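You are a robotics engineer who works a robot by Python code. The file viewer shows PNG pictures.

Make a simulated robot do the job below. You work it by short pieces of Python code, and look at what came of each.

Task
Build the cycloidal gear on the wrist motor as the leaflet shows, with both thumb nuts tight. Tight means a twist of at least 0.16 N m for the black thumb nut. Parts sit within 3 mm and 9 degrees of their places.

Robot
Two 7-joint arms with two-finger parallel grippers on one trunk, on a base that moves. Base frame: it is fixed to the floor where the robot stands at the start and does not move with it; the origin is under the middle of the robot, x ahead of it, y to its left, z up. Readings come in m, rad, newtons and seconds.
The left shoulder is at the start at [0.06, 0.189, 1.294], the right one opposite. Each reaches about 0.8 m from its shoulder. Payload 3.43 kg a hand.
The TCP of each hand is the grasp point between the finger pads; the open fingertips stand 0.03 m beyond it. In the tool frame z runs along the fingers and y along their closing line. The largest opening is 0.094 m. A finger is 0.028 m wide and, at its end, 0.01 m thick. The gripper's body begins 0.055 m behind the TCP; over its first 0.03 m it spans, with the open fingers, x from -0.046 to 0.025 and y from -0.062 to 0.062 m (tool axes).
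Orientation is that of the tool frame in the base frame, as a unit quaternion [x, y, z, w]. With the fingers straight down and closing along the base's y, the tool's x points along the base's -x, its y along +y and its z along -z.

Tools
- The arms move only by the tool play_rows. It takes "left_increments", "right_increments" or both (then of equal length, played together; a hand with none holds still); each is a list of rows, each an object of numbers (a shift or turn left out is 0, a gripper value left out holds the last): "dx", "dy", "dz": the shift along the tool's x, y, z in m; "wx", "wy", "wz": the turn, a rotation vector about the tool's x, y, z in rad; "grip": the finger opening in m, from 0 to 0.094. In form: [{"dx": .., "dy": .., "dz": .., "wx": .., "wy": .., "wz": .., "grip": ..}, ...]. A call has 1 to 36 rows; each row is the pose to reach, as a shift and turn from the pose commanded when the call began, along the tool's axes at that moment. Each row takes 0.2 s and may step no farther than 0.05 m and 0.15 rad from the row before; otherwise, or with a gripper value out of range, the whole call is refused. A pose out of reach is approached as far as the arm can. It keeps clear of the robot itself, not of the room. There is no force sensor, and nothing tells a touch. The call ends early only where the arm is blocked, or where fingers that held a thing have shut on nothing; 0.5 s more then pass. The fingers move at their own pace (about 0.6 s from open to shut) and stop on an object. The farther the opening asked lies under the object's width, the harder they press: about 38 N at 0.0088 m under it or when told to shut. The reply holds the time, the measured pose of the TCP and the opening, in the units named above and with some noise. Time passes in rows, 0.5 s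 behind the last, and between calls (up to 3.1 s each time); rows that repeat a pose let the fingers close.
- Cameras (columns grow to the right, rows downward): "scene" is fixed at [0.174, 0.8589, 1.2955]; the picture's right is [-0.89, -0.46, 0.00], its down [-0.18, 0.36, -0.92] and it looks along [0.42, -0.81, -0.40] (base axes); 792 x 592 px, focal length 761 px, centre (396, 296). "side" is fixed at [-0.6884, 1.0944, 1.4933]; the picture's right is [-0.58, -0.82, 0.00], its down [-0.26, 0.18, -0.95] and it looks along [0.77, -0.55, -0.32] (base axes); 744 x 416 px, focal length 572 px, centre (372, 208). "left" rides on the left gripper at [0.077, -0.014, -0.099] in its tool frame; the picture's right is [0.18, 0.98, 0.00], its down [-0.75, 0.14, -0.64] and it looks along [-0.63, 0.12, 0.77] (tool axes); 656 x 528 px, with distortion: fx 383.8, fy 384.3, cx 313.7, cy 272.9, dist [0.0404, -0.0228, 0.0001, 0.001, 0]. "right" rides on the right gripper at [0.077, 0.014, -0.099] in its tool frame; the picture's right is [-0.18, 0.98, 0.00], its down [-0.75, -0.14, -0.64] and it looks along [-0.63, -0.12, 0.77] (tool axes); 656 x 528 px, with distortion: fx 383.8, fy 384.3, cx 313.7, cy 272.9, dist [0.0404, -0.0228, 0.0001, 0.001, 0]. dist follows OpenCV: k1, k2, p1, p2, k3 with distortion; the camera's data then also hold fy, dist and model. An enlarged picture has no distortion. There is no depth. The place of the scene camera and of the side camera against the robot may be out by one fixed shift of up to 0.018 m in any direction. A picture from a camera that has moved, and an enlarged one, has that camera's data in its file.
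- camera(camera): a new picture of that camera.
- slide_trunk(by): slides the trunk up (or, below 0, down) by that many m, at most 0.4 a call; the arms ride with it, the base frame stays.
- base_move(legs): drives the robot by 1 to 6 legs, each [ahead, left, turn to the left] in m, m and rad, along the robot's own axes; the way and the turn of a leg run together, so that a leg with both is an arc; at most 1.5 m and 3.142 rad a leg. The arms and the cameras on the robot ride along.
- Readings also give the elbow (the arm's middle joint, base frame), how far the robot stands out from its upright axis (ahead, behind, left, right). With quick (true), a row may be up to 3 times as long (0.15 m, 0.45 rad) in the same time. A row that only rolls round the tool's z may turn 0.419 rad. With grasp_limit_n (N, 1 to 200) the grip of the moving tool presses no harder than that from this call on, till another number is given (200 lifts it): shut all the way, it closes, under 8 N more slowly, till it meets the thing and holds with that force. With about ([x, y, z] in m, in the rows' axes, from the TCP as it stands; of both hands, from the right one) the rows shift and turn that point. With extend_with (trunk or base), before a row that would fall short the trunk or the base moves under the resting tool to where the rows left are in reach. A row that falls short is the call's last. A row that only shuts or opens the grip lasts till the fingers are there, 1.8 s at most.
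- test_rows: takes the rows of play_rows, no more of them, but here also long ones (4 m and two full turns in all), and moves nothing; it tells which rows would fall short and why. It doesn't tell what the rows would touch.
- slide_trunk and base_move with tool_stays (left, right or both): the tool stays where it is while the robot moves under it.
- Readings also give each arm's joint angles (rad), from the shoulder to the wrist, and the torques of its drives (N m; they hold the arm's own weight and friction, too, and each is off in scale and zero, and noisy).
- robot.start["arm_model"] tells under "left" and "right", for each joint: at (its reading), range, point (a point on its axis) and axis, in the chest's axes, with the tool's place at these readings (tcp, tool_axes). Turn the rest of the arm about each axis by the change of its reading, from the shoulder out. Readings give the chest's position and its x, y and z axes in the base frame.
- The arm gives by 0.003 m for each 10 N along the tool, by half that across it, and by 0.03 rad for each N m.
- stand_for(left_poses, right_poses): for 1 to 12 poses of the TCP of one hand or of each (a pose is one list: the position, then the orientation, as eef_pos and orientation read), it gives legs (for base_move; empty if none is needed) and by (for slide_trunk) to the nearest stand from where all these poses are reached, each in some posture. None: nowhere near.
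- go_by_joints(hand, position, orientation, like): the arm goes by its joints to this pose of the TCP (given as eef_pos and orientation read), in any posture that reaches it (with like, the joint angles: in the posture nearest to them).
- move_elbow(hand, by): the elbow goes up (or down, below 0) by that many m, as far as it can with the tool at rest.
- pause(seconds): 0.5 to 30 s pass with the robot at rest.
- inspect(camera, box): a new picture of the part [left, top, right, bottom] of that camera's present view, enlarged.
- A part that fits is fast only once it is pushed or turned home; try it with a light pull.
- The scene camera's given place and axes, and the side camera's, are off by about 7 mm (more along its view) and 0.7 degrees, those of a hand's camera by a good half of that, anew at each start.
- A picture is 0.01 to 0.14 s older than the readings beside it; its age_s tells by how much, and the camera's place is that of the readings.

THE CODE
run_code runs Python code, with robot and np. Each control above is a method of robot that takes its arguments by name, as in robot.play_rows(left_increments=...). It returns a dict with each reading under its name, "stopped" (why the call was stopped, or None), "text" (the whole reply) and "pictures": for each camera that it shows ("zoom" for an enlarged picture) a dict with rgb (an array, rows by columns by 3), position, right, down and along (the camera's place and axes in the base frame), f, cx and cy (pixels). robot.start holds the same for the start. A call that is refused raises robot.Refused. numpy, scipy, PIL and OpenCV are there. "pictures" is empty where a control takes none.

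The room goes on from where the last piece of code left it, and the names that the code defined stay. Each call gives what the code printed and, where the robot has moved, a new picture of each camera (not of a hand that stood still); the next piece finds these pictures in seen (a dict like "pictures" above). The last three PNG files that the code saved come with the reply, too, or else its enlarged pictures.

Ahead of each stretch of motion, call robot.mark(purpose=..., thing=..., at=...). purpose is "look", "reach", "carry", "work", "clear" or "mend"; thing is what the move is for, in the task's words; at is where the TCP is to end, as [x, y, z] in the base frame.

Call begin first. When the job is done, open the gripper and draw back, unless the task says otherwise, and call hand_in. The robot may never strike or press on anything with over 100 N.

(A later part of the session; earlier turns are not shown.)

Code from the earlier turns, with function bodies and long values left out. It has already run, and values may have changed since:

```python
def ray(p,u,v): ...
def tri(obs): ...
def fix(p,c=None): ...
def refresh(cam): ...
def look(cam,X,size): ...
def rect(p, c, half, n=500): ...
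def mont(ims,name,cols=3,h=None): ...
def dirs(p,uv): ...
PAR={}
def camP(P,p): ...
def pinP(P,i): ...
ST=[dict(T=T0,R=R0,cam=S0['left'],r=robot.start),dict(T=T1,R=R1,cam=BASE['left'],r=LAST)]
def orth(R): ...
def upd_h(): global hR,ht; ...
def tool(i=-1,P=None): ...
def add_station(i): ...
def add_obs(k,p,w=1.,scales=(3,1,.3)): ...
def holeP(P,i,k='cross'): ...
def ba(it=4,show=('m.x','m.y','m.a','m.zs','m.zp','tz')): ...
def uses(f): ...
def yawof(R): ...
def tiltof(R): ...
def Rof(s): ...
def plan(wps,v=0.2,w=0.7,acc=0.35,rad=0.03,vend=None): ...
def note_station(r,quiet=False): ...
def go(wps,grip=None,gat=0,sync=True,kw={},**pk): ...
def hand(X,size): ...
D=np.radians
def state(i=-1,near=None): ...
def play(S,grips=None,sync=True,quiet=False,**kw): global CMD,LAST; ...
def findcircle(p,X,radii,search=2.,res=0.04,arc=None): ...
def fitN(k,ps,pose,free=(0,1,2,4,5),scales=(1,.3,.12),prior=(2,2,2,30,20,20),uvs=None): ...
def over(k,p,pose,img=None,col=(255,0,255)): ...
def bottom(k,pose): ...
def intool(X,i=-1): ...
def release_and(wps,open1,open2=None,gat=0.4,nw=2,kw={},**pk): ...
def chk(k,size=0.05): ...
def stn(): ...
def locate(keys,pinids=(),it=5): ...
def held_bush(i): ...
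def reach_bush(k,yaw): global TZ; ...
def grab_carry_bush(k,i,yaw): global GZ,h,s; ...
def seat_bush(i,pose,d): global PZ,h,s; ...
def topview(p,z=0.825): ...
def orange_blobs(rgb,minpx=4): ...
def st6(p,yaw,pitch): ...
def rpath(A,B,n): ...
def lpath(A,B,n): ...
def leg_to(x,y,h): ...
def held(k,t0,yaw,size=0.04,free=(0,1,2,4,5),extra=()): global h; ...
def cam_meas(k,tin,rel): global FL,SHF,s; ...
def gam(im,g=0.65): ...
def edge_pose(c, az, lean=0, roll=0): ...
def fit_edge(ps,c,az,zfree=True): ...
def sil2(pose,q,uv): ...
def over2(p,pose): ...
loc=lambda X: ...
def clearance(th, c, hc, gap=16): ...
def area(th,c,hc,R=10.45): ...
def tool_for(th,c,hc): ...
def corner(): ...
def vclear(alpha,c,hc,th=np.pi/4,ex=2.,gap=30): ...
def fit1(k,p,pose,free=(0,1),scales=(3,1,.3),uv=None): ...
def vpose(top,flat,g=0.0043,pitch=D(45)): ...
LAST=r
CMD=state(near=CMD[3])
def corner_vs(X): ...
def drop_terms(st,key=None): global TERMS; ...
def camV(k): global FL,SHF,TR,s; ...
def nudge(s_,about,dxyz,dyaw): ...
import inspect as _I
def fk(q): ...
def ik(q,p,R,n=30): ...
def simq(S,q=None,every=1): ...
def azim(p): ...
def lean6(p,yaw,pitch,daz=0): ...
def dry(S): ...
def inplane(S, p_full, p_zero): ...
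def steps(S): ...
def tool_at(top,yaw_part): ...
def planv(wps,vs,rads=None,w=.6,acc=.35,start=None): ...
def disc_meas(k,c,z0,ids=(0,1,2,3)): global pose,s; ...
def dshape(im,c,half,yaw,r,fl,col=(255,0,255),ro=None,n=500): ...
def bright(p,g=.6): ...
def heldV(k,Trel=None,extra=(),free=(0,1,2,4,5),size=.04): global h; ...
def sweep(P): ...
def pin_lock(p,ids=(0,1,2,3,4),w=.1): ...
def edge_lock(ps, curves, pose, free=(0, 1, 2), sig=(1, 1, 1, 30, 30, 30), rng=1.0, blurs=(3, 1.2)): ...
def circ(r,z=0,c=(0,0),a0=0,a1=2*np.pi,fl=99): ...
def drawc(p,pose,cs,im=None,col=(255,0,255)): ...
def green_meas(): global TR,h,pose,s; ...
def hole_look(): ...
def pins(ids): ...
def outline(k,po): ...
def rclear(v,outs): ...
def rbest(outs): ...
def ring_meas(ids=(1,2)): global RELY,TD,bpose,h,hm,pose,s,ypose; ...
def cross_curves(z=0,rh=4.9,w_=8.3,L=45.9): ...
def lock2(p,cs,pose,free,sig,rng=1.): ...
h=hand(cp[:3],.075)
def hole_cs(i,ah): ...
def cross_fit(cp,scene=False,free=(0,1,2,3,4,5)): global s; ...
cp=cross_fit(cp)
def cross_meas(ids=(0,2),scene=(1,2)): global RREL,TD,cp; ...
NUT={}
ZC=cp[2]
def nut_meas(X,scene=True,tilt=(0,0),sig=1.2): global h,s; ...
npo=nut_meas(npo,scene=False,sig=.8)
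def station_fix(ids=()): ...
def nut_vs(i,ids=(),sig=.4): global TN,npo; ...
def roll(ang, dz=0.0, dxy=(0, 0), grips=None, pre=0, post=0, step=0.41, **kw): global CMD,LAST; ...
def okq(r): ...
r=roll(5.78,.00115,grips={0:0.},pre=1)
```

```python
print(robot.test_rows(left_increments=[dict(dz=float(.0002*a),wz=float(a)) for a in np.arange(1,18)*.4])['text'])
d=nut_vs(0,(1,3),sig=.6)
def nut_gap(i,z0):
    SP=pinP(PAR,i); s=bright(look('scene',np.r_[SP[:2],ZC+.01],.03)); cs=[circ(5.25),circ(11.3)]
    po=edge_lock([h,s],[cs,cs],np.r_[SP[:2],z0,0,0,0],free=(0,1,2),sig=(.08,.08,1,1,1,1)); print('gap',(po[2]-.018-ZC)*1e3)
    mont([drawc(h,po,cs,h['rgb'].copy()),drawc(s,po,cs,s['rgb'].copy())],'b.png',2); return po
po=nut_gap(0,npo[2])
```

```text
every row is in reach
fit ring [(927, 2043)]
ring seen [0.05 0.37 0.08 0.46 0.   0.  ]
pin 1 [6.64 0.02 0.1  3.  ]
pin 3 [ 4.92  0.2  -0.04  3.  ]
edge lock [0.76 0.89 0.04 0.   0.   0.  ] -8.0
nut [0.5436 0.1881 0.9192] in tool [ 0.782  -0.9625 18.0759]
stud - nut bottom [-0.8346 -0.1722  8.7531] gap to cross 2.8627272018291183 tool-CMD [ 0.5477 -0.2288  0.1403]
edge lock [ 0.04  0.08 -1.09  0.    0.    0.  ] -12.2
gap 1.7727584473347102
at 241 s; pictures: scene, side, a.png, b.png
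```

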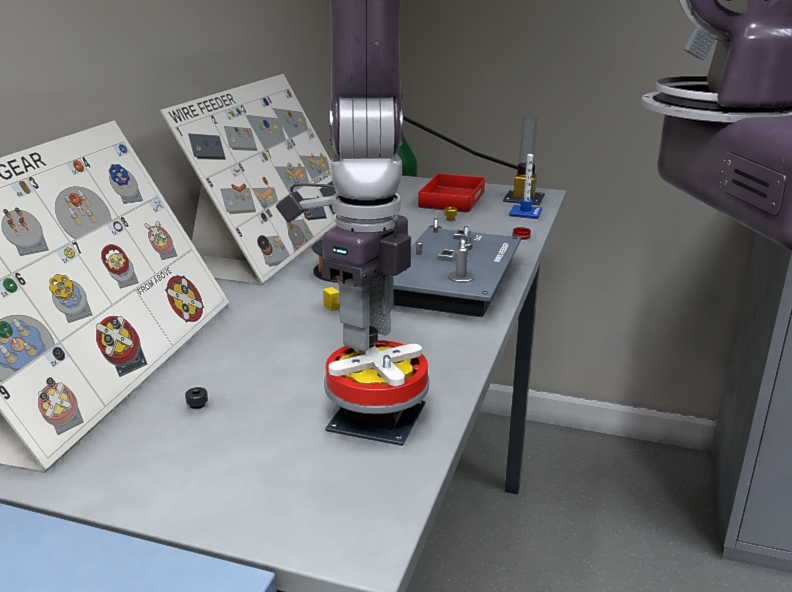

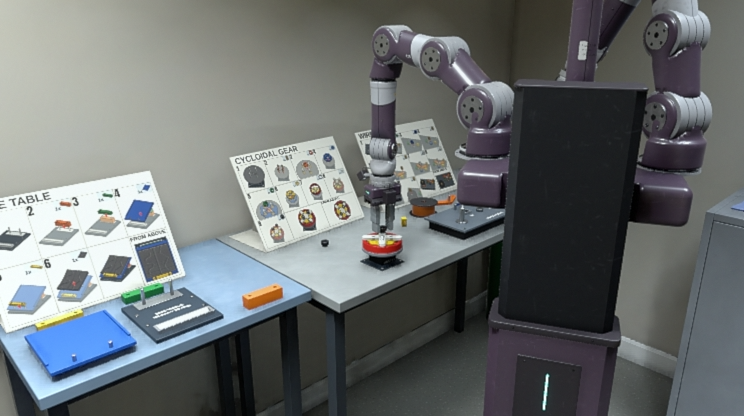

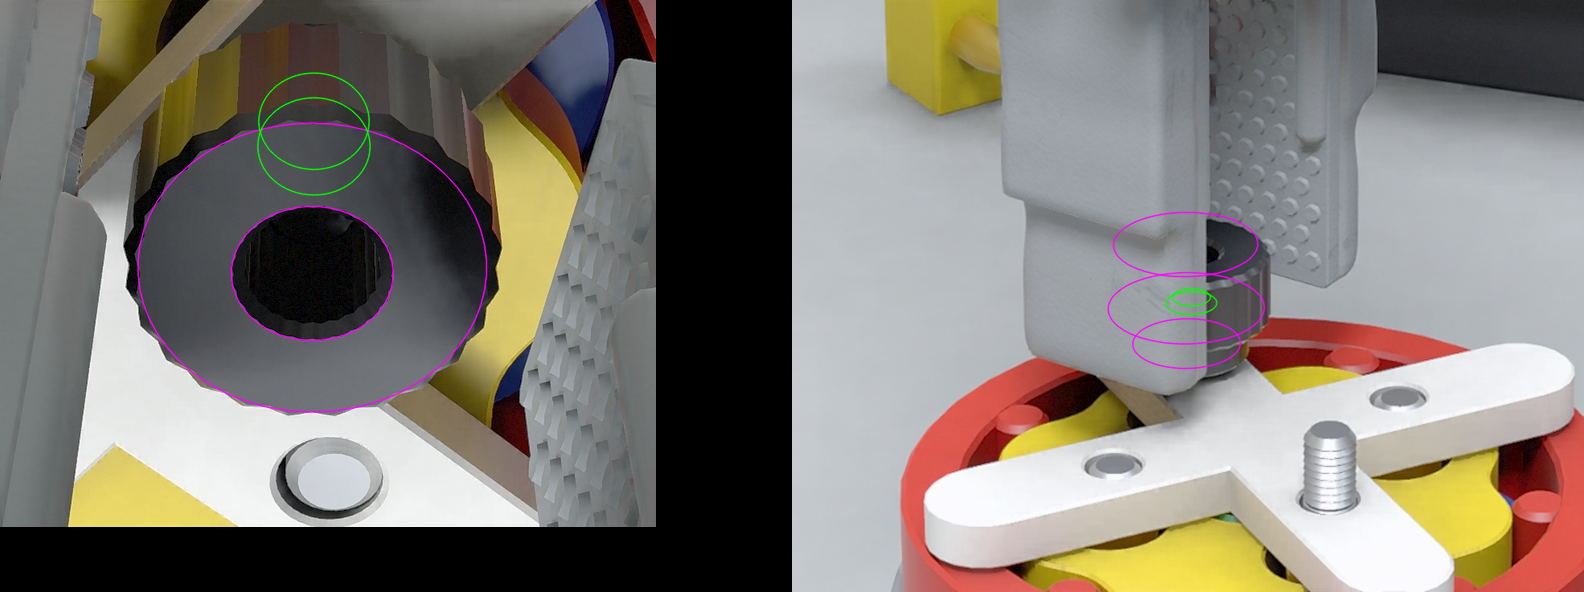

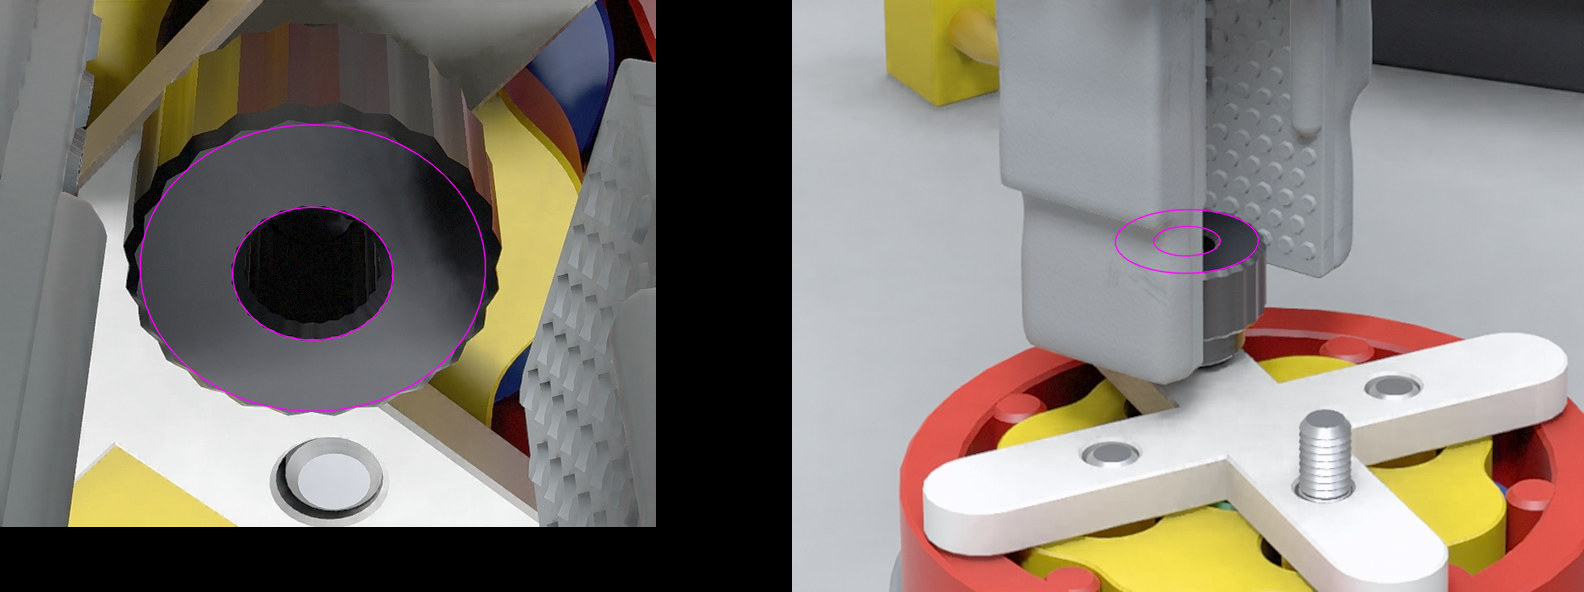

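```python
TN=np.array([0,0,.0192])
r=roll(5.78,.00115,dxy=(0,.0002),grips={0:0.},pre=1); print(r["left joints allow a turn about the tool's z of"]); d=nut_vs(0,(1,2),sig=.4)
```

```text
st103 t=244.8 at [543.5 188.6 935.4] yaw -156.39 err [ 1.3  1.  -0.5 -6.7 -1.1 -1.3] eef-cam [-0.6  1.   0.5] w 0.0238 
   q [1.124, 0.909, 0.278, 1.951, -1.07, 0.002, -1.836] tau [-1.26, -14.0, -7.37, -1.06, 0.21, -0.43, -0.2] chest z 1.2874
[2.967, -6.283]
fit ring [(874, 2036)]
ring seen [ 0.93 -0.53 -1.07  0.06  0.    0.  ]
pin 1 [5.86 0.08 0.08 3.  ]
pin 2 [4.99 0.08 0.04 3.  ]
edge lock [-0.24 -0.12  0.33  0.    0.    0.  ] -9.7
nut [0.543  0.188  0.9171] in tool [-0.2679  0.0181 18.8696]
stud - nut bottom [-0.1398 -0.0464 10.8751] gap to cross 0.7407822770061356 tool-CMD [ 1.0004  0.4356 -0.0371]
at 245 s; pictures: scene, left, side, a.png
```

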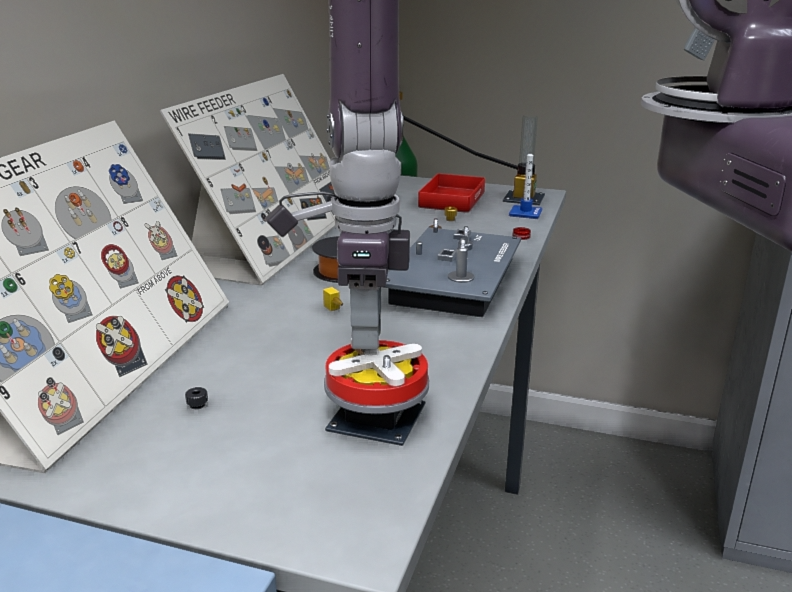

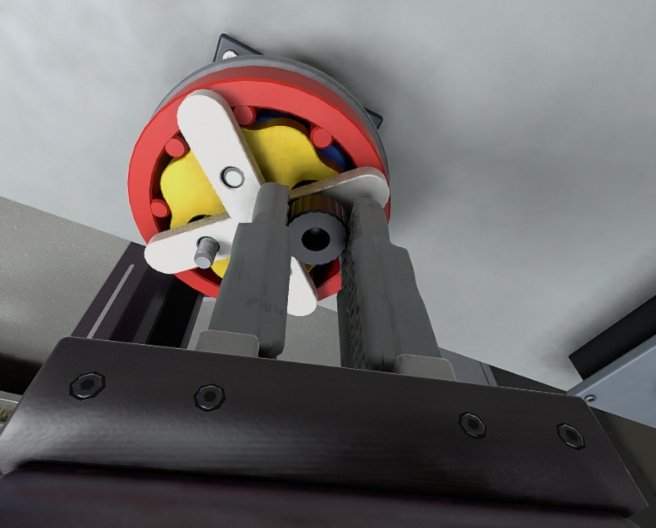

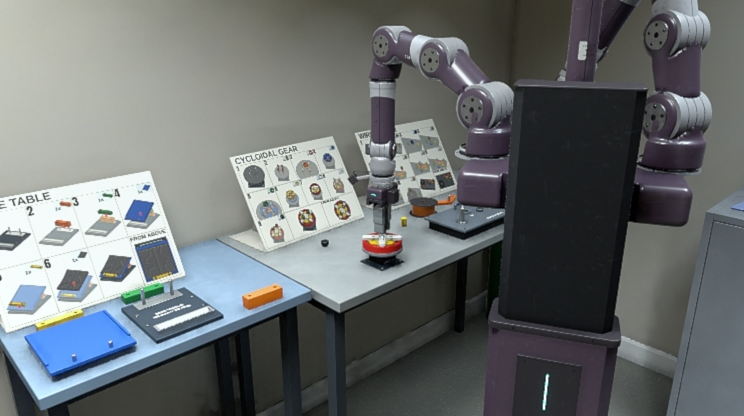

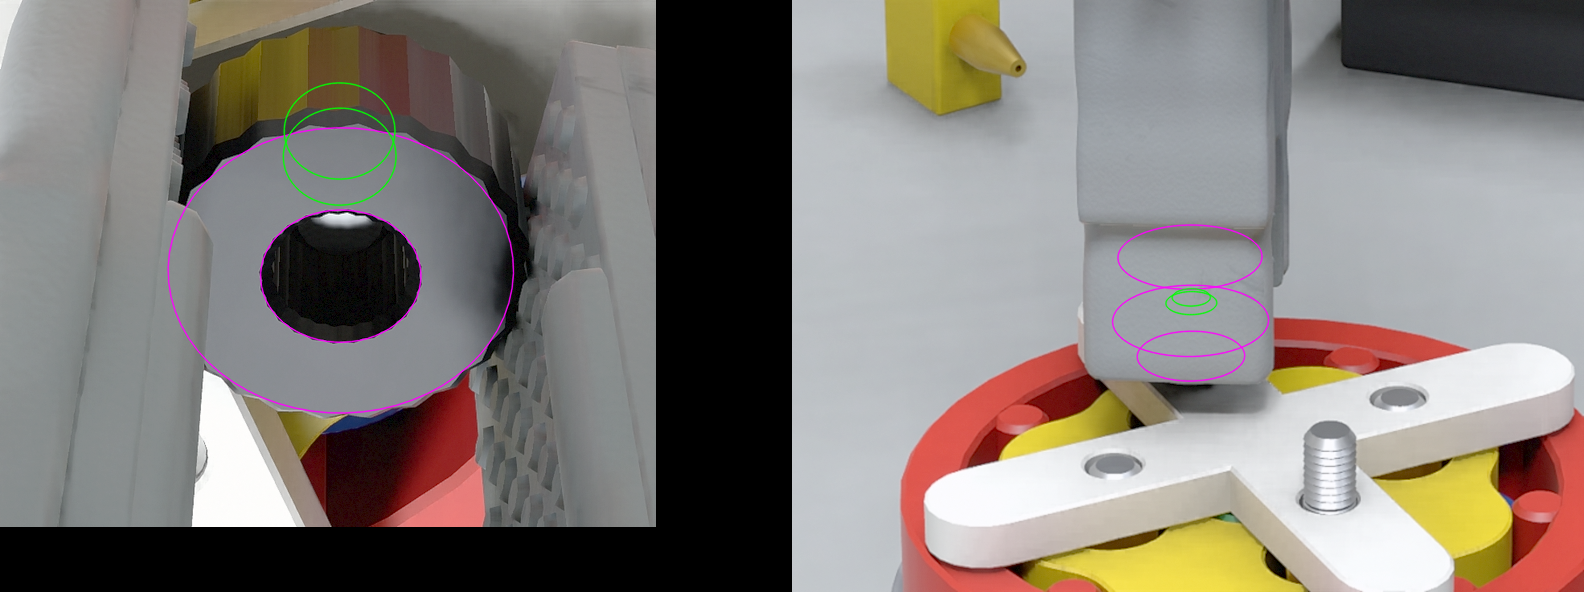

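```python
TOT=4*5.78
for a_ in [1.8,.5,.45]:
    r=roll(a_,a_*.0002); TOT+=a_; t7=r['left_joint torques'][6]; print('total',TOT,'twist',t7+.27,r["left joints allow a turn about the tool's z of"])
    if abs(t7+.27)>.13: break
d=nut_vs(0,(1,2,3),sig=.4)
```

```text
st104 t=246.4 at [543.1 187.6 935.5] yaw -259.31 err [ 0.9 -0.  -0.1 -2.9 -2.  -1.7] eef-cam [-0.2  0.1 -0. ] w 0.0238 
   q [1.124, 0.909, 0.283, 1.948, -1.998, -0.002, -2.705] tau [-1.2, -13.9, -7.9, -0.99, -0.02, -0.04, -0.41] chest z 1.287
total 24.92 twist -0.13999999999999996 [1.047, -6.283]
fit ring [(918, 1920)]
ring seen [ 0.63  0.39 -0.16  0.01  0.    0.  ]
pin 1 [ 7.52  0.44 -0.28  3.  ]
pin 2 [0.63 1.86 0.84 2.9 ]
pin 3 [ 7.74 -0.42  0.34  3.  ]
edge lock [ 0.03 -0.12  0.19  0.    0.    0.  ] -10.1
nut [0.5426 0.1874 0.9168] in tool [-0.1401  0.012  18.68  ]
stud - nut bottom [ 0.2236  0.4866 11.186 ] gap to cross 0.4297743298617984 tool-CMD [ 0.3497 -0.4024 -0.1779]
at 246 s; pictures: scene, left, side, a.png
```

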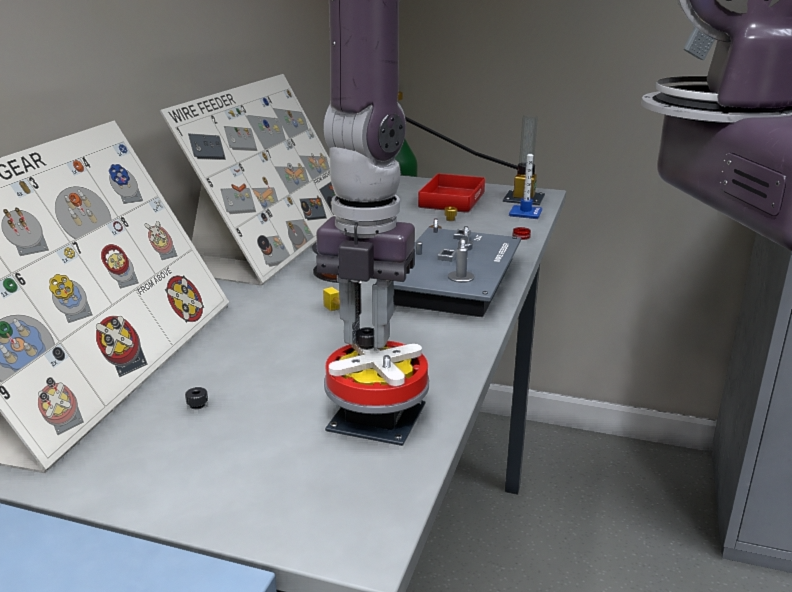

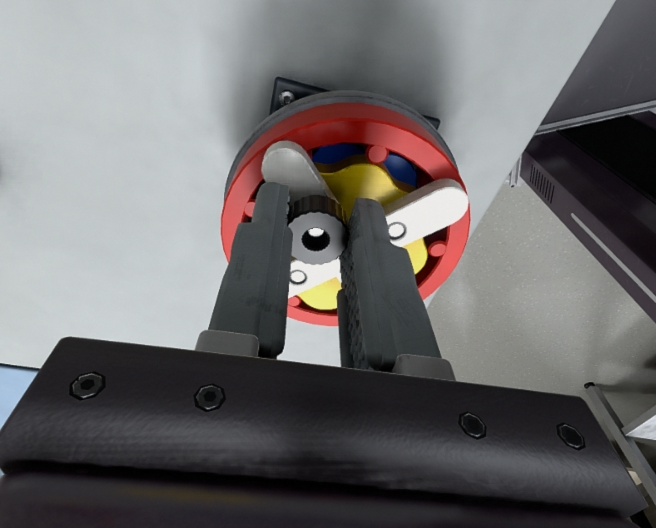

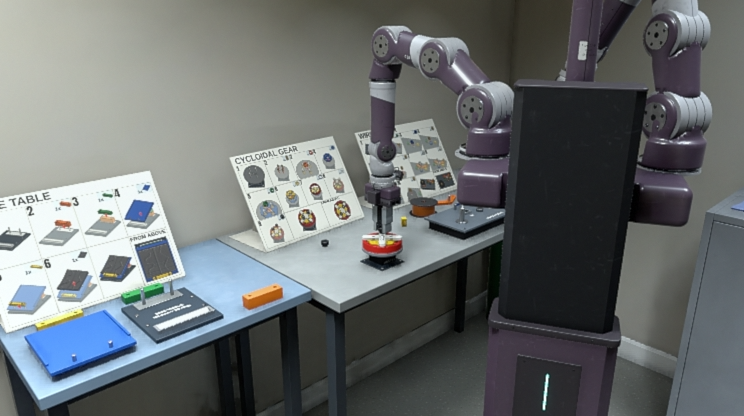

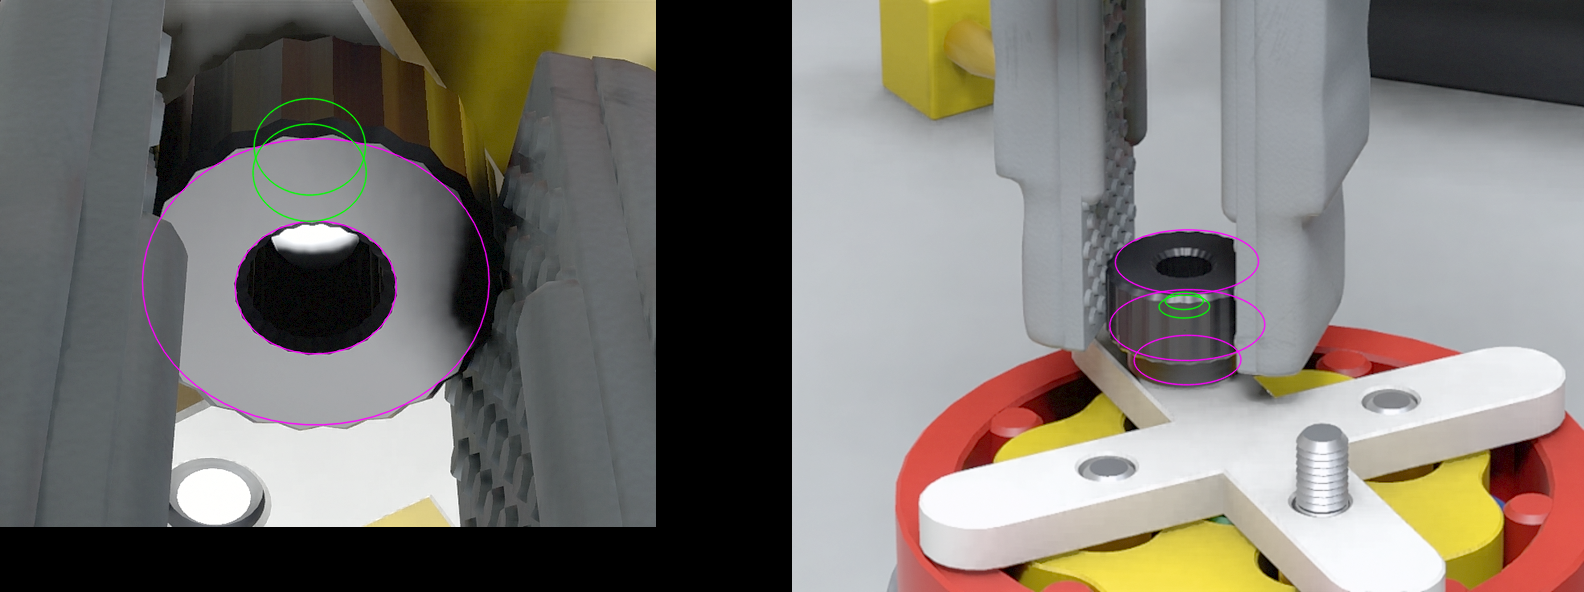

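```python
T7=np.array([s_['r']['left_joint torques'][6] for s_ in ST[50:101]]); print(np.median(T7),T7.std()); T70=np.median(T7)
for a_ in [.35,.3,.3]:
    r=roll(a_,a_*.0001); TOT+=a_; t7=r['left_joint torques'][6]; print('total',TOT,'twist',t7-T70,r["left joints allow a turn about the tool's z of"])
    if abs(t7-T70)>.3: break
d=nut_vs(0,(1,2,3),sig=.4)
```

```text
-0.27 0.054682333817057616
st105 t=247.1 at [542.4 186.8 935.9] yaw -278.95 err [ 0.2 -0.8  0.3  4.2  1.8 -3.8] eef-cam [ 0.6  1.3 -0.8] w 0.0238 
   q [1.121, 0.89, 0.318, 1.93, -2.175, 0.002, -2.868] tau [-1.07, -13.38, -6.24, -0.1, -0.11, -0.02, -0.51] chest z 1.287
total 25.270000000000003 twist -0.24 [0.698, -6.283]
st106 t=247.8 at [542.7 187.1 935.5] yaw -296.51 err [ 0.5 -0.6 -0.1 -2.2 -1.  -3.3] eef-cam [-0.6  0.2  0.4] w 0.024 
   q [1.122, 0.901, 0.297, 1.943, -2.334, 0.002, -3.018] tau [-1.37, -13.04, -7.52, -0.69, -0.05, 0.02, -0.39] chest z 1.287
total 25.570000000000004 twist -0.12 [0.524, -6.283]
st107 t=248.7 at [542.6 187.1 935.3] yaw -313.15 err [ 0.3 -0.6 -0.2  7.3 -4.   3.1] eef-cam [-0.8  0.   0.6] w 0.0238 
   q [1.124, 0.918, 0.265, 1.957, -2.616, -0.003, -3.026] tau [-1.28, -14.93, -8.33, -2.89, -0.09, 0.86, -0.45] chest z 1.2869
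total 25.870000000000005 twist -0.18 [0.175, -6.283]
fit ring [(895, 2099)]
ring seen [ 0.89 -0.33 -1.03 -0.2   0.    0.  ]
pin 1 [ 0.93  1.84 -1.86  3.1 ]
pin 2 [ 7.42  0.02 -0.02  3.  ]
pin 3 [ 7.77  0.06 -0.02  3.  ]
edge lock [0.27 0.24 0.27 0.   0.   0.  ] -5.6
nut [0.5427 0.1877 0.9172] in tool [-0.494  -0.0231 18.4069]
stud - nut bottom [ 0.1735  0.2838 10.708 ] gap to cross 0.9077665112099398 tool-CMD [ 0.2137 -0.2839  0.1238]
at 249 s; pictures: scene, left, side, a.png
```

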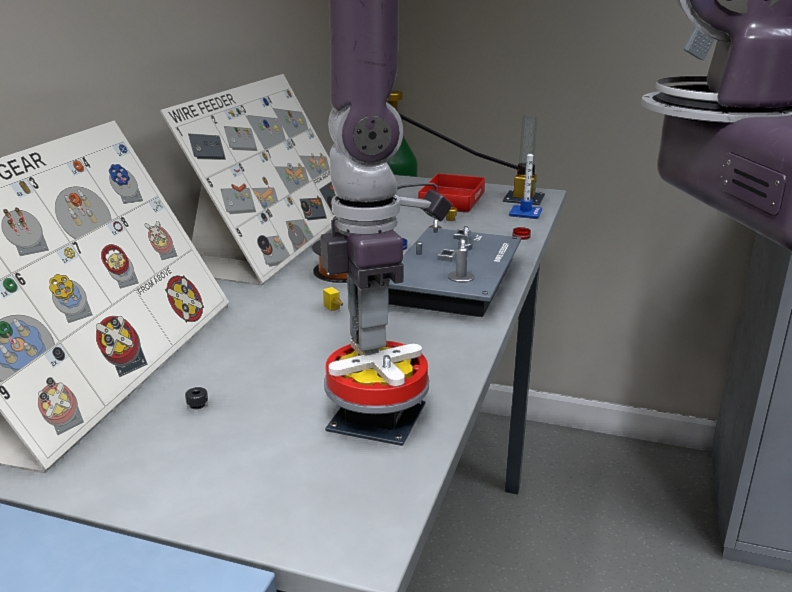

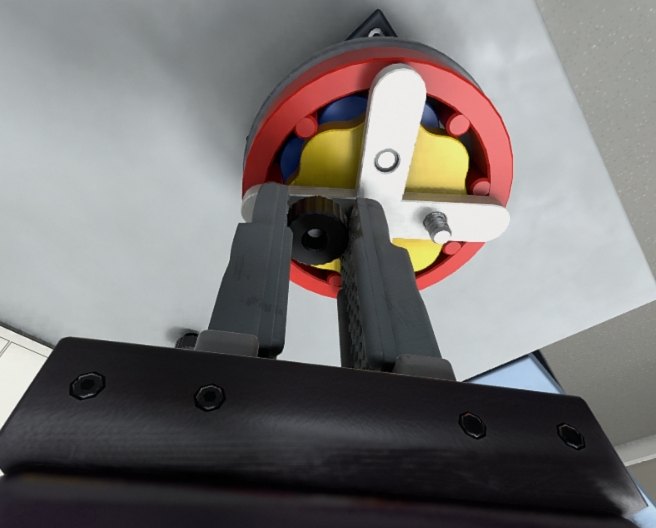

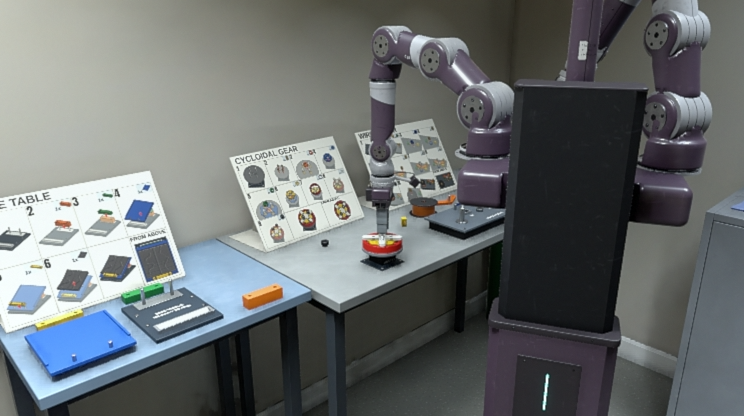

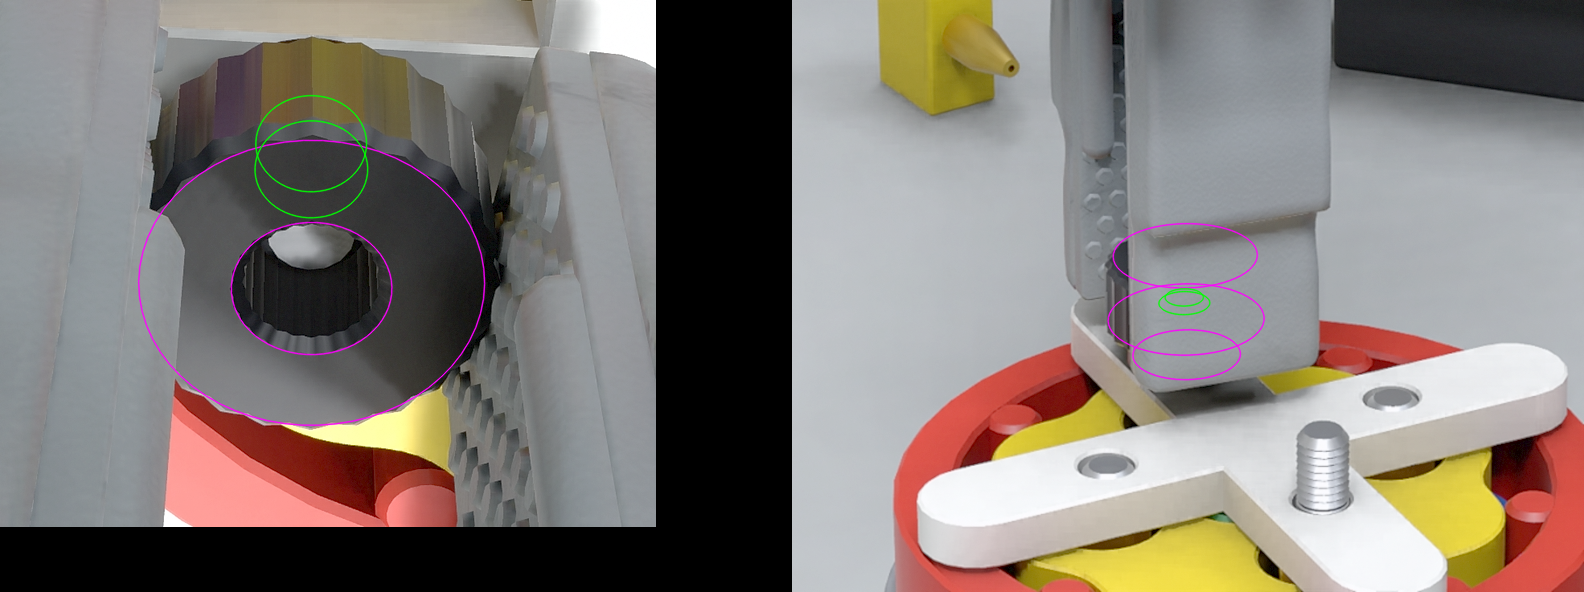

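```python
def knurl(po):
    # phase of the 24 ridges in the base frame, degrees mod 15
    hh=bright(hand(po[:3],.03)); q=camP(PAR,hh); t=np.linspace(0,2*np.pi,720,endpoint=False); out=[]
    v=q['position']-po[:3]; an=np.arctan2(v[1],v[0]); return hh,rect(q,po,.0135)
r=roll(-5.95,0,dxy=(.0001,-.0001),grips={0:.034},pre=1); d=nut_vs(0,(1,2,3),sig=.6); po=nut_gap(0,npo[2]); k0=knurl(po)[1]
r=roll(.45,.00005,grips={0:0.},pre=1,step=.17,grasp_limit_n=200); print('twist',r['left_joint torques'][6]-T70,r['left_joint torques'][4]-.08)
station_fix((1,2,3)); k1=knurl(po)[1]; mont([k0,k1],'a.png',2)
```

```text
st108 t=252.7 at [542.9 187.7 936. ] yaw 27.51 err [0.6 0.2 0.4 2.9 2.3 0.8] eef-cam [-0.7  0.5 -0.2] w 0.0336 
   q [1.121, 0.932, 0.239, 1.974, 0.314, -0.009, -0.009] tau [-1.33, -12.96, -6.68, -0.08, 0.18, -0.04, -0.24] chest z 1.287
fit ring [(953, 2117)]
ring seen [ 0.2  -0.32  0.67  0.21  0.    0.  ]
pin 1 [ 0.84 -0.24 -0.68  2.85]
pin 2 [ 6.79 -0.04 -0.08  3.  ]
pin 3 [ 6.4   0.18 -0.12  3.  ]
edge lock [-1.1  -0.01  0.19  0.    0.    0.  ] -5.8
nut [0.5427 0.1878 0.9173] in tool [ 0.4847  0.4694 18.2178]
stud - nut bottom [ 0.1633  0.0989 10.6765] gap to cross 0.9392815614260863 tool-CMD [ 1.0251 -0.0046 -0.0361]
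edge lock [-0.02 -0.01 -0.27  0.    0.    0.  ] -8.5
gap 0.6665542017098014
st109 t=254.3 at [541.9 187.4 936.1] yaw 2.17 err [-0.4 -0.2  0.6 10.7 -2.1  0.4] eef-cam [-0.2  0.1  0.3] w 0.0237 
   q [1.126, 0.86, 0.372, 1.892, 0.079, 0.017, -0.22] tau [-1.25, -12.6, -6.88, -0.32, -0.15, 0.04, -0.52] chest z 1.287
twist -0.25 -0.22999999999999998
fit ring [(1047, 2063)]
ring seen [-0.42 -0.47  0.27 -0.42  0.    0.  ]
pin 1 [ 3.95  0.22 -0.16  3.  ]
pin 2 [6.56 0.14 0.28 3.  ]
pin 3 [ 3.79 -0.28  0.14  3.  ]
at 254 s; pictures: scene, left, side, b.png, a.png
```

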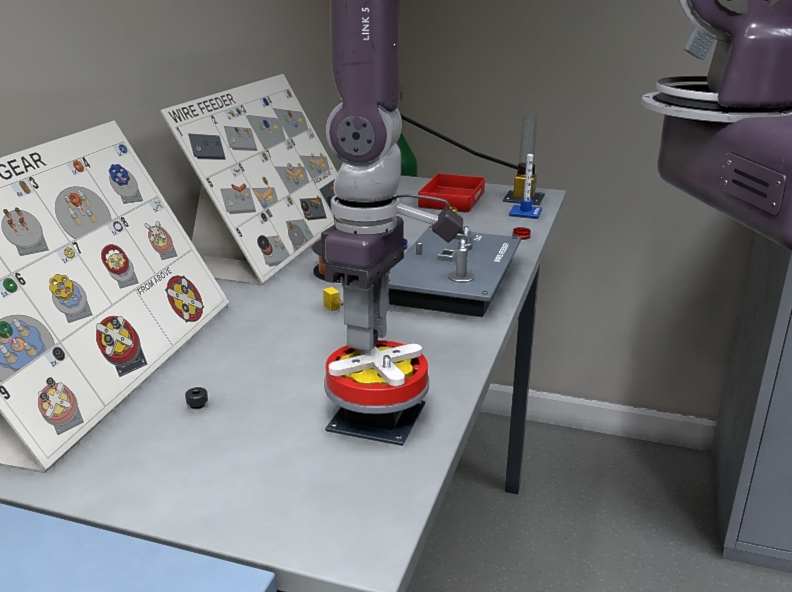

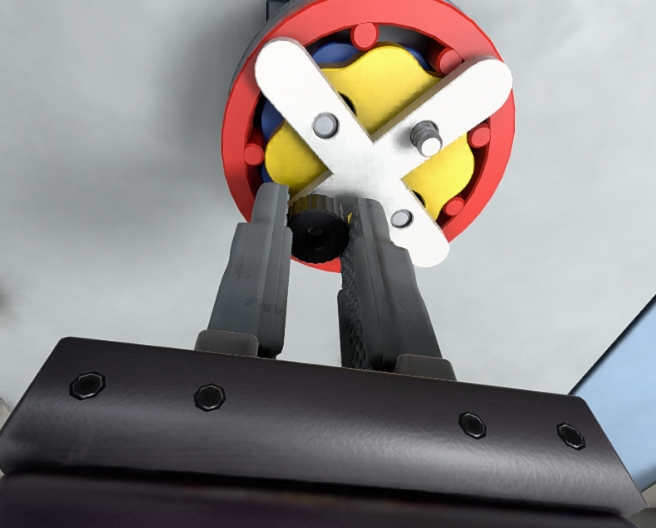

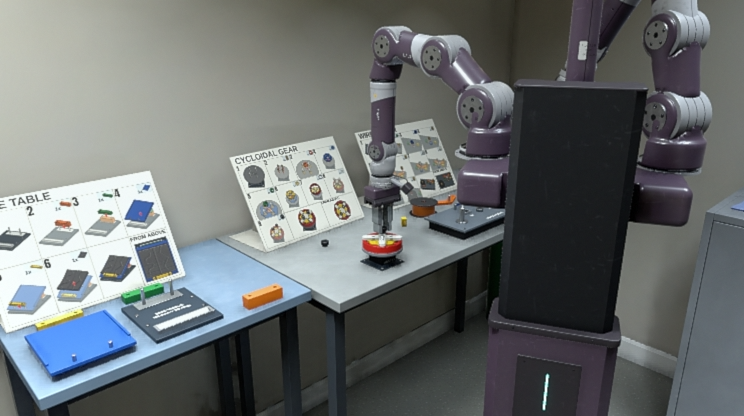

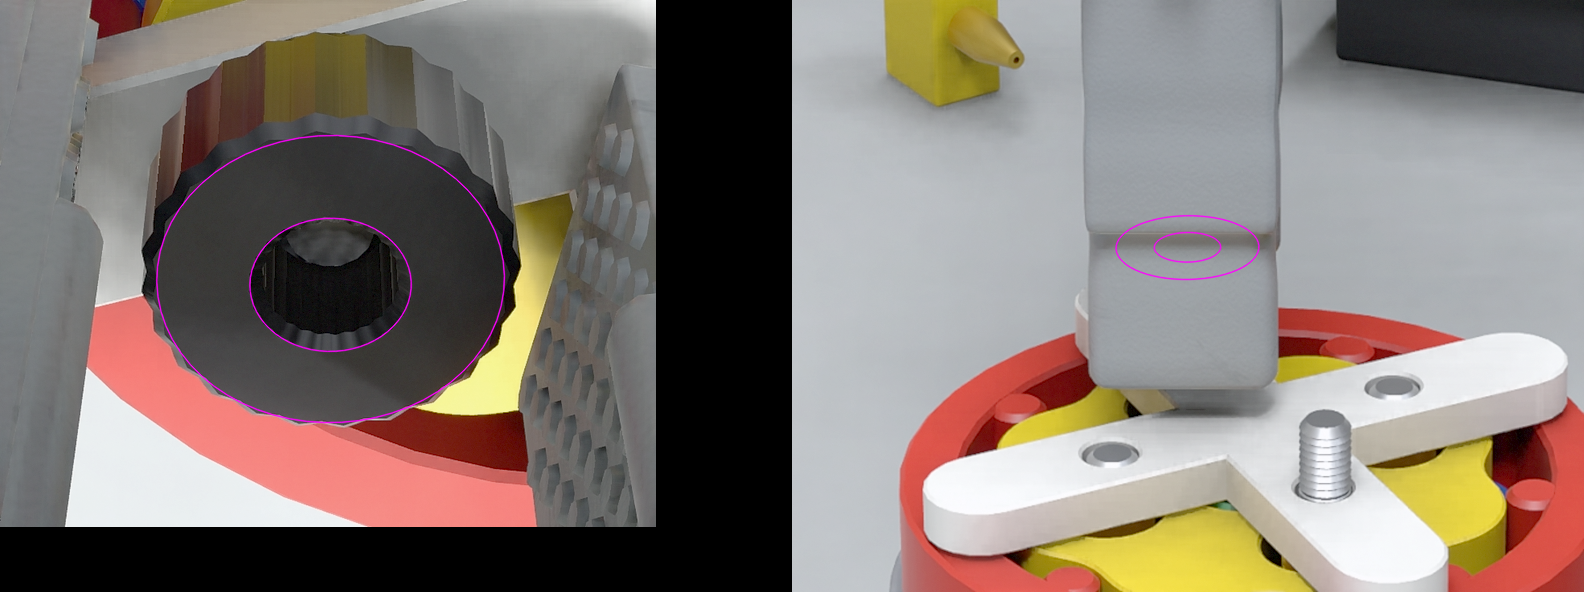

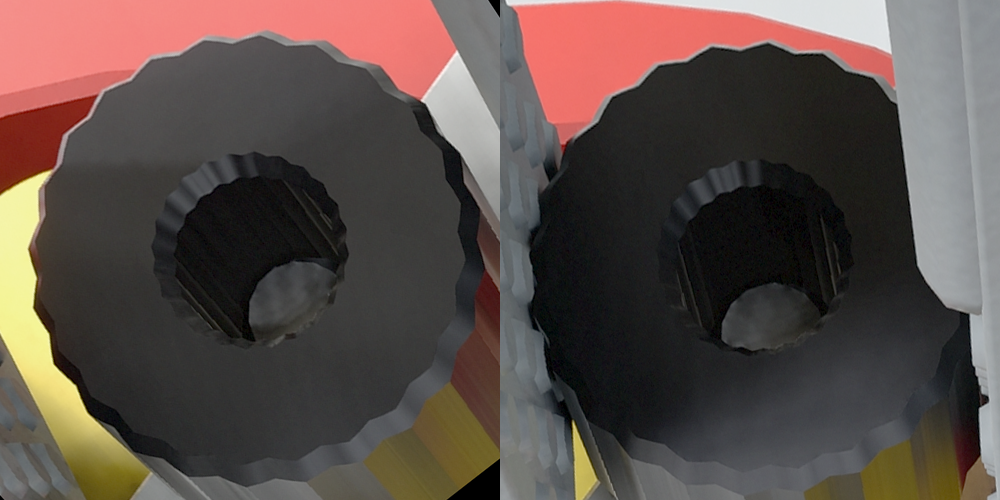

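```python
def taus(n=20):
    T=[]
    for _ in range(n):
        x=robot.camera(camera='left')
        if 'left_joint torques' not in x: print(list(x)); return None
        T.append(x['left_joint torques'])
    T=np.array(T); print(T.mean(0).round(3),T.std(0).round(3),x['t']); return T.mean(0)
tH=taus()
A=np.array([s_['r']['left_joint torques']+s_['r']['left_joint angles'] for s_ in ST[50:]]); m=(np.abs(A[:,12])<.35); print(np.median(A[m][:44,[4,6]],0)); print(A[-14:,[4,6]])
```

```text
['stopped', 'text', 'taken', 'pictures']
[ 0.105 -0.27 ]
[[ 0.14 -0.27]
 [ 0.09 -0.3 ]
 [ 0.12 -0.27]
 [ 0.16 -0.24]
 [ 0.14 -0.33]
 [ 0.06 -0.26]
 [-0.01 -0.34]
 [ 0.21 -0.2 ]
 [-0.02 -0.41]
 [-0.11 -0.51]
 [-0.05 -0.39]
 [-0.09 -0.45]
 [ 0.18 -0.24]
 [-0.15 -0.52]]
at 254 s; pictures: none, as the robot has not moved
```

```python
robot.mark(purpose='clear',thing='black thumb nut',at=[float(x) for x in CMD[:3]])
r=play([CMD.copy()],{0:.04},sync=False); print(CMD)
N=NUT['nut1']; YW=azim(pinP(PAR,2))+2.86; gN=np.r_[N[:2],N[2]+.019,YW,0,0]
a=CMD.copy(); a[2]=.962; m_=np.r_[a[:2]+.25*(N[:2]-a[:2]),.96,a[3]+.1,0,0]; b=gN.copy(); b[2]=.925; b[3]-=.4; c=gN+[0,0,.022,0,0,0]
S=planv([a,m_,b,c],[.12,.2,.2,.2],[.01,.02,.06],w=.72); print(np.round(S,3),steps(S)); dry(S)
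```

```text
st110 t=254.8 at [542.6 187.  936.3] yaw 1.57 err [ 0.3 -0.5  0.8  0.3 -0.4 -5.8] eef-cam [-0.8 -0.   0.1] w 0.0398 
   q [1.124, 0.859, 0.374, 1.899, 0.077, 0.003, -0.225] tau [-0.65, -12.41, -6.97, -0.23, 0.02, 0.11, -0.3] chest z 1.287
[ 0.5423  0.1875  0.9355  0.0272  0.0009 -0.0003]
[[ 0.542  0.188  0.942  0.027  0.001 -0.   ]
 [ 0.546  0.19   0.961  0.037  0.001 -0.   ]
 [ 0.577  0.204  0.96   0.109  0.    -0.   ]
 [ 0.593  0.212  0.958  0.25   0.     0.   ]
 [ 0.6    0.216  0.956  0.391  0.     0.   ]
 [ 0.607  0.219  0.955  0.533  0.     0.   ]
 [ 0.614  0.223  0.953  0.674  0.     0.   ]
 [ 0.621  0.226  0.951  0.816  0.     0.   ]
 [ 0.628  0.23   0.949  0.958  0.     0.   ]
 [ 0.635  0.233  0.947  1.099  0.     0.   ]
 [ 0.642  0.237  0.945  1.241  0.     0.   ]
 [ 0.649  0.24   0.943  1.382  0.     0.   ]
 [ 0.656  0.244  0.941  1.524  0.     0.   ]
 [ 0.664  0.247  0.94   1.665  0.     0.   ]
 [ 0.671  0.251  0.938  1.807  0.     0.   ]
 [ 0.678  0.254  0.936  1.948  0.     0.   ]
 [ 0.685  0.258  0.934  2.09   0.     0.   ]
 [ 0.692  0.261  0.932  2.231  0.     0.   ]
 [ 0.699  0.265  0.93   2.373  0.     0.   ]
 [ 0.706  0.268  0.928  2.515  0.     0.   ]
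 [ 0.713  0.271  0.925  2.656  0.     0.   ]
 [ 0.717  0.273  0.917  2.798  0.     0.   ]
 [ 0.718  0.274  0.904  2.939  0.     0.   ]
 [ 0.718  0.274  0.89   3.061  0.     0.   ]
 [ 0.718  0.274  0.882  3.134  0.     0.   ]
 [ 0.718  0.274  0.879  3.158  0.     0.   ]] (np.float64(0.03362094318757464), 0.14154408669842056)
every row is in reach
at 255 s; pictures: scene, left, side
```

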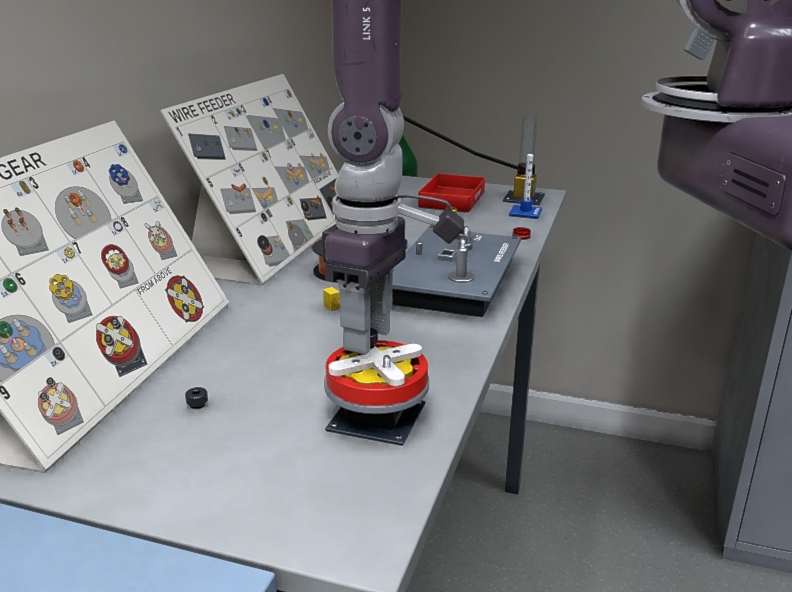

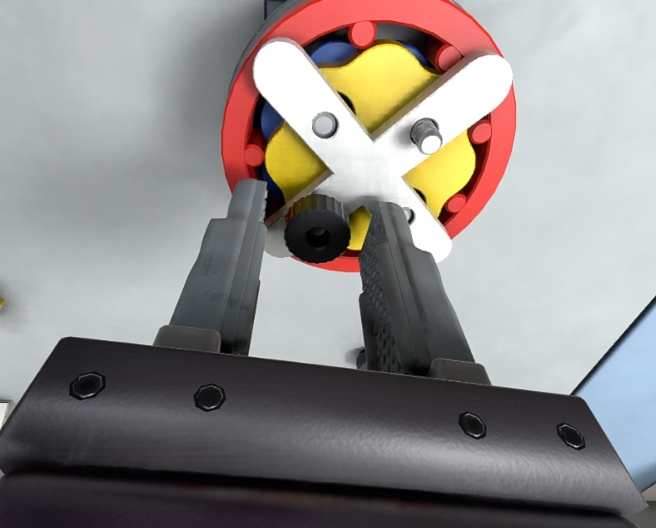

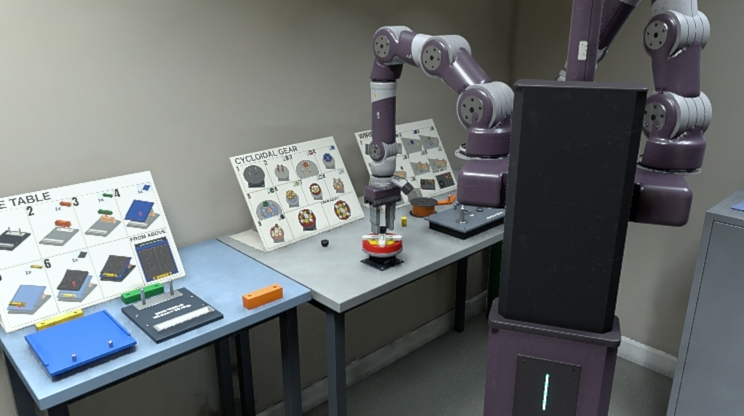

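```python
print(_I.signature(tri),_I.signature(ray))
def tri2(obs):
    A=np.zeros((3,3)); b_=np.zeros(3)
    for p,uv in obs:
        d_=dirs(p,np.array([uv],float))[0]; d_/=np.linalg.norm(d_); M=np.eye(3)-np.outer(d_,d_); A+=M; b_+=M@p['position']
    return np.linalg.solve(A,b_)
ps=camP(PAR,refresh('scene')); pd=fix(refresh('side'),np.zeros(6))
T_=tri2([(ps,(115,122)),(pd,(326,137))]); B_=tri2([(ps,(229,303)),(pd,(367,214))]); L_=tri2([(ps,(46,468)),(pd,(269,250))]); print(T_,B_,L_)
nn=np.cross(T_-B_,L_-B_); nn/=np.linalg.norm(nn); camx=gN[:3]+Rof(gN)@[.077,-.014,-.099]; print(nn,(camx-B_)@nn,(camx-np.array([.776,.44,.82]))@nn)
```

```text
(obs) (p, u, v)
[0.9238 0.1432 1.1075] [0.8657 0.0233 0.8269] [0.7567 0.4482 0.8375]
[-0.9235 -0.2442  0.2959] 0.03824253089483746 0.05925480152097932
at 255 s; pictures: none, as the robot has not moved
```

```python
gN[3]=D(95); b=gN.copy(); b[2]=.93; b[3]-=.2; c=gN+[0,0,.022,0,0,0]
S=planv([a,m_,b,c],[.12,.2,.2,.2],[.01,.02,.05],w=.72); print(steps(S))
robot.mark(purpose='reach',thing='black thumb nut',at=[float(x) for x in gN[:3]])
r=play(S); 
s1=bright(look('scene',np.r_[pinP(PAR,0)[:2],ZC+.008],.03)); cs=[circ(5.25),circ(11.3)]; n1=edge_lock([s1],[cs],np.r_[pinP(PAR,0)[:2],ZC+.018,0,0,0],free=(2,)); 
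sc=look('scene',cp[:3],.08); cp2=edge_lock([sc],[cross_curves()[1::2]+cross_curves()[0::4]],np.r_[cp[:4],0,0],free=(0,1,2,3),sig=(.2,.2,.5,5,1,1)); print('nut top - cross top',(n1[2]-cp2[2])*1e3,cp2)
mont([drawc(s1,n1,cs,s1['rgb'].copy()),drawc(sc,cp2,cross_curves(),sc['rgb'].copy())],'b.png',2)
npo=nut_meas(N)
```

```text
(np.float64(0.031001686215506818), 0.13639671694577052)
st111 t=258.4 at [720.3 273.2 880. ] yaw 94.95 err [ 1.8 -1.   0.9 -0.9 -0.5  3. ] eef-cam [-0.3  0.7  0.4] w 0.0398 
   q [1.227, 1.485, 0.019, 0.97, -0.002, 0.668, 1.379] tau [-0.96, -17.3, -9.78, -3.46, 0.14, 0.11, -0.32] chest z 1.2882
edge lock [0.   0.   0.26 0.   0.   0.  ] -10.4
edge lock [ 0.14  0.06  0.08 -0.13  0.    0.  ] -25.3
nut top - cross top 18.182571957727987 [0.5233 0.2029 0.8984 0.9381 0.     0.    ]
edge lock [ 1.33 -0.79 -0.81  0.    0.    0.  ] -18.1
nut [0.7198 0.2734 0.8372] in tool [-0.9587  0.5437 42.2661]
at 258 s; pictures: scene, left, side, b.png, a.png
```

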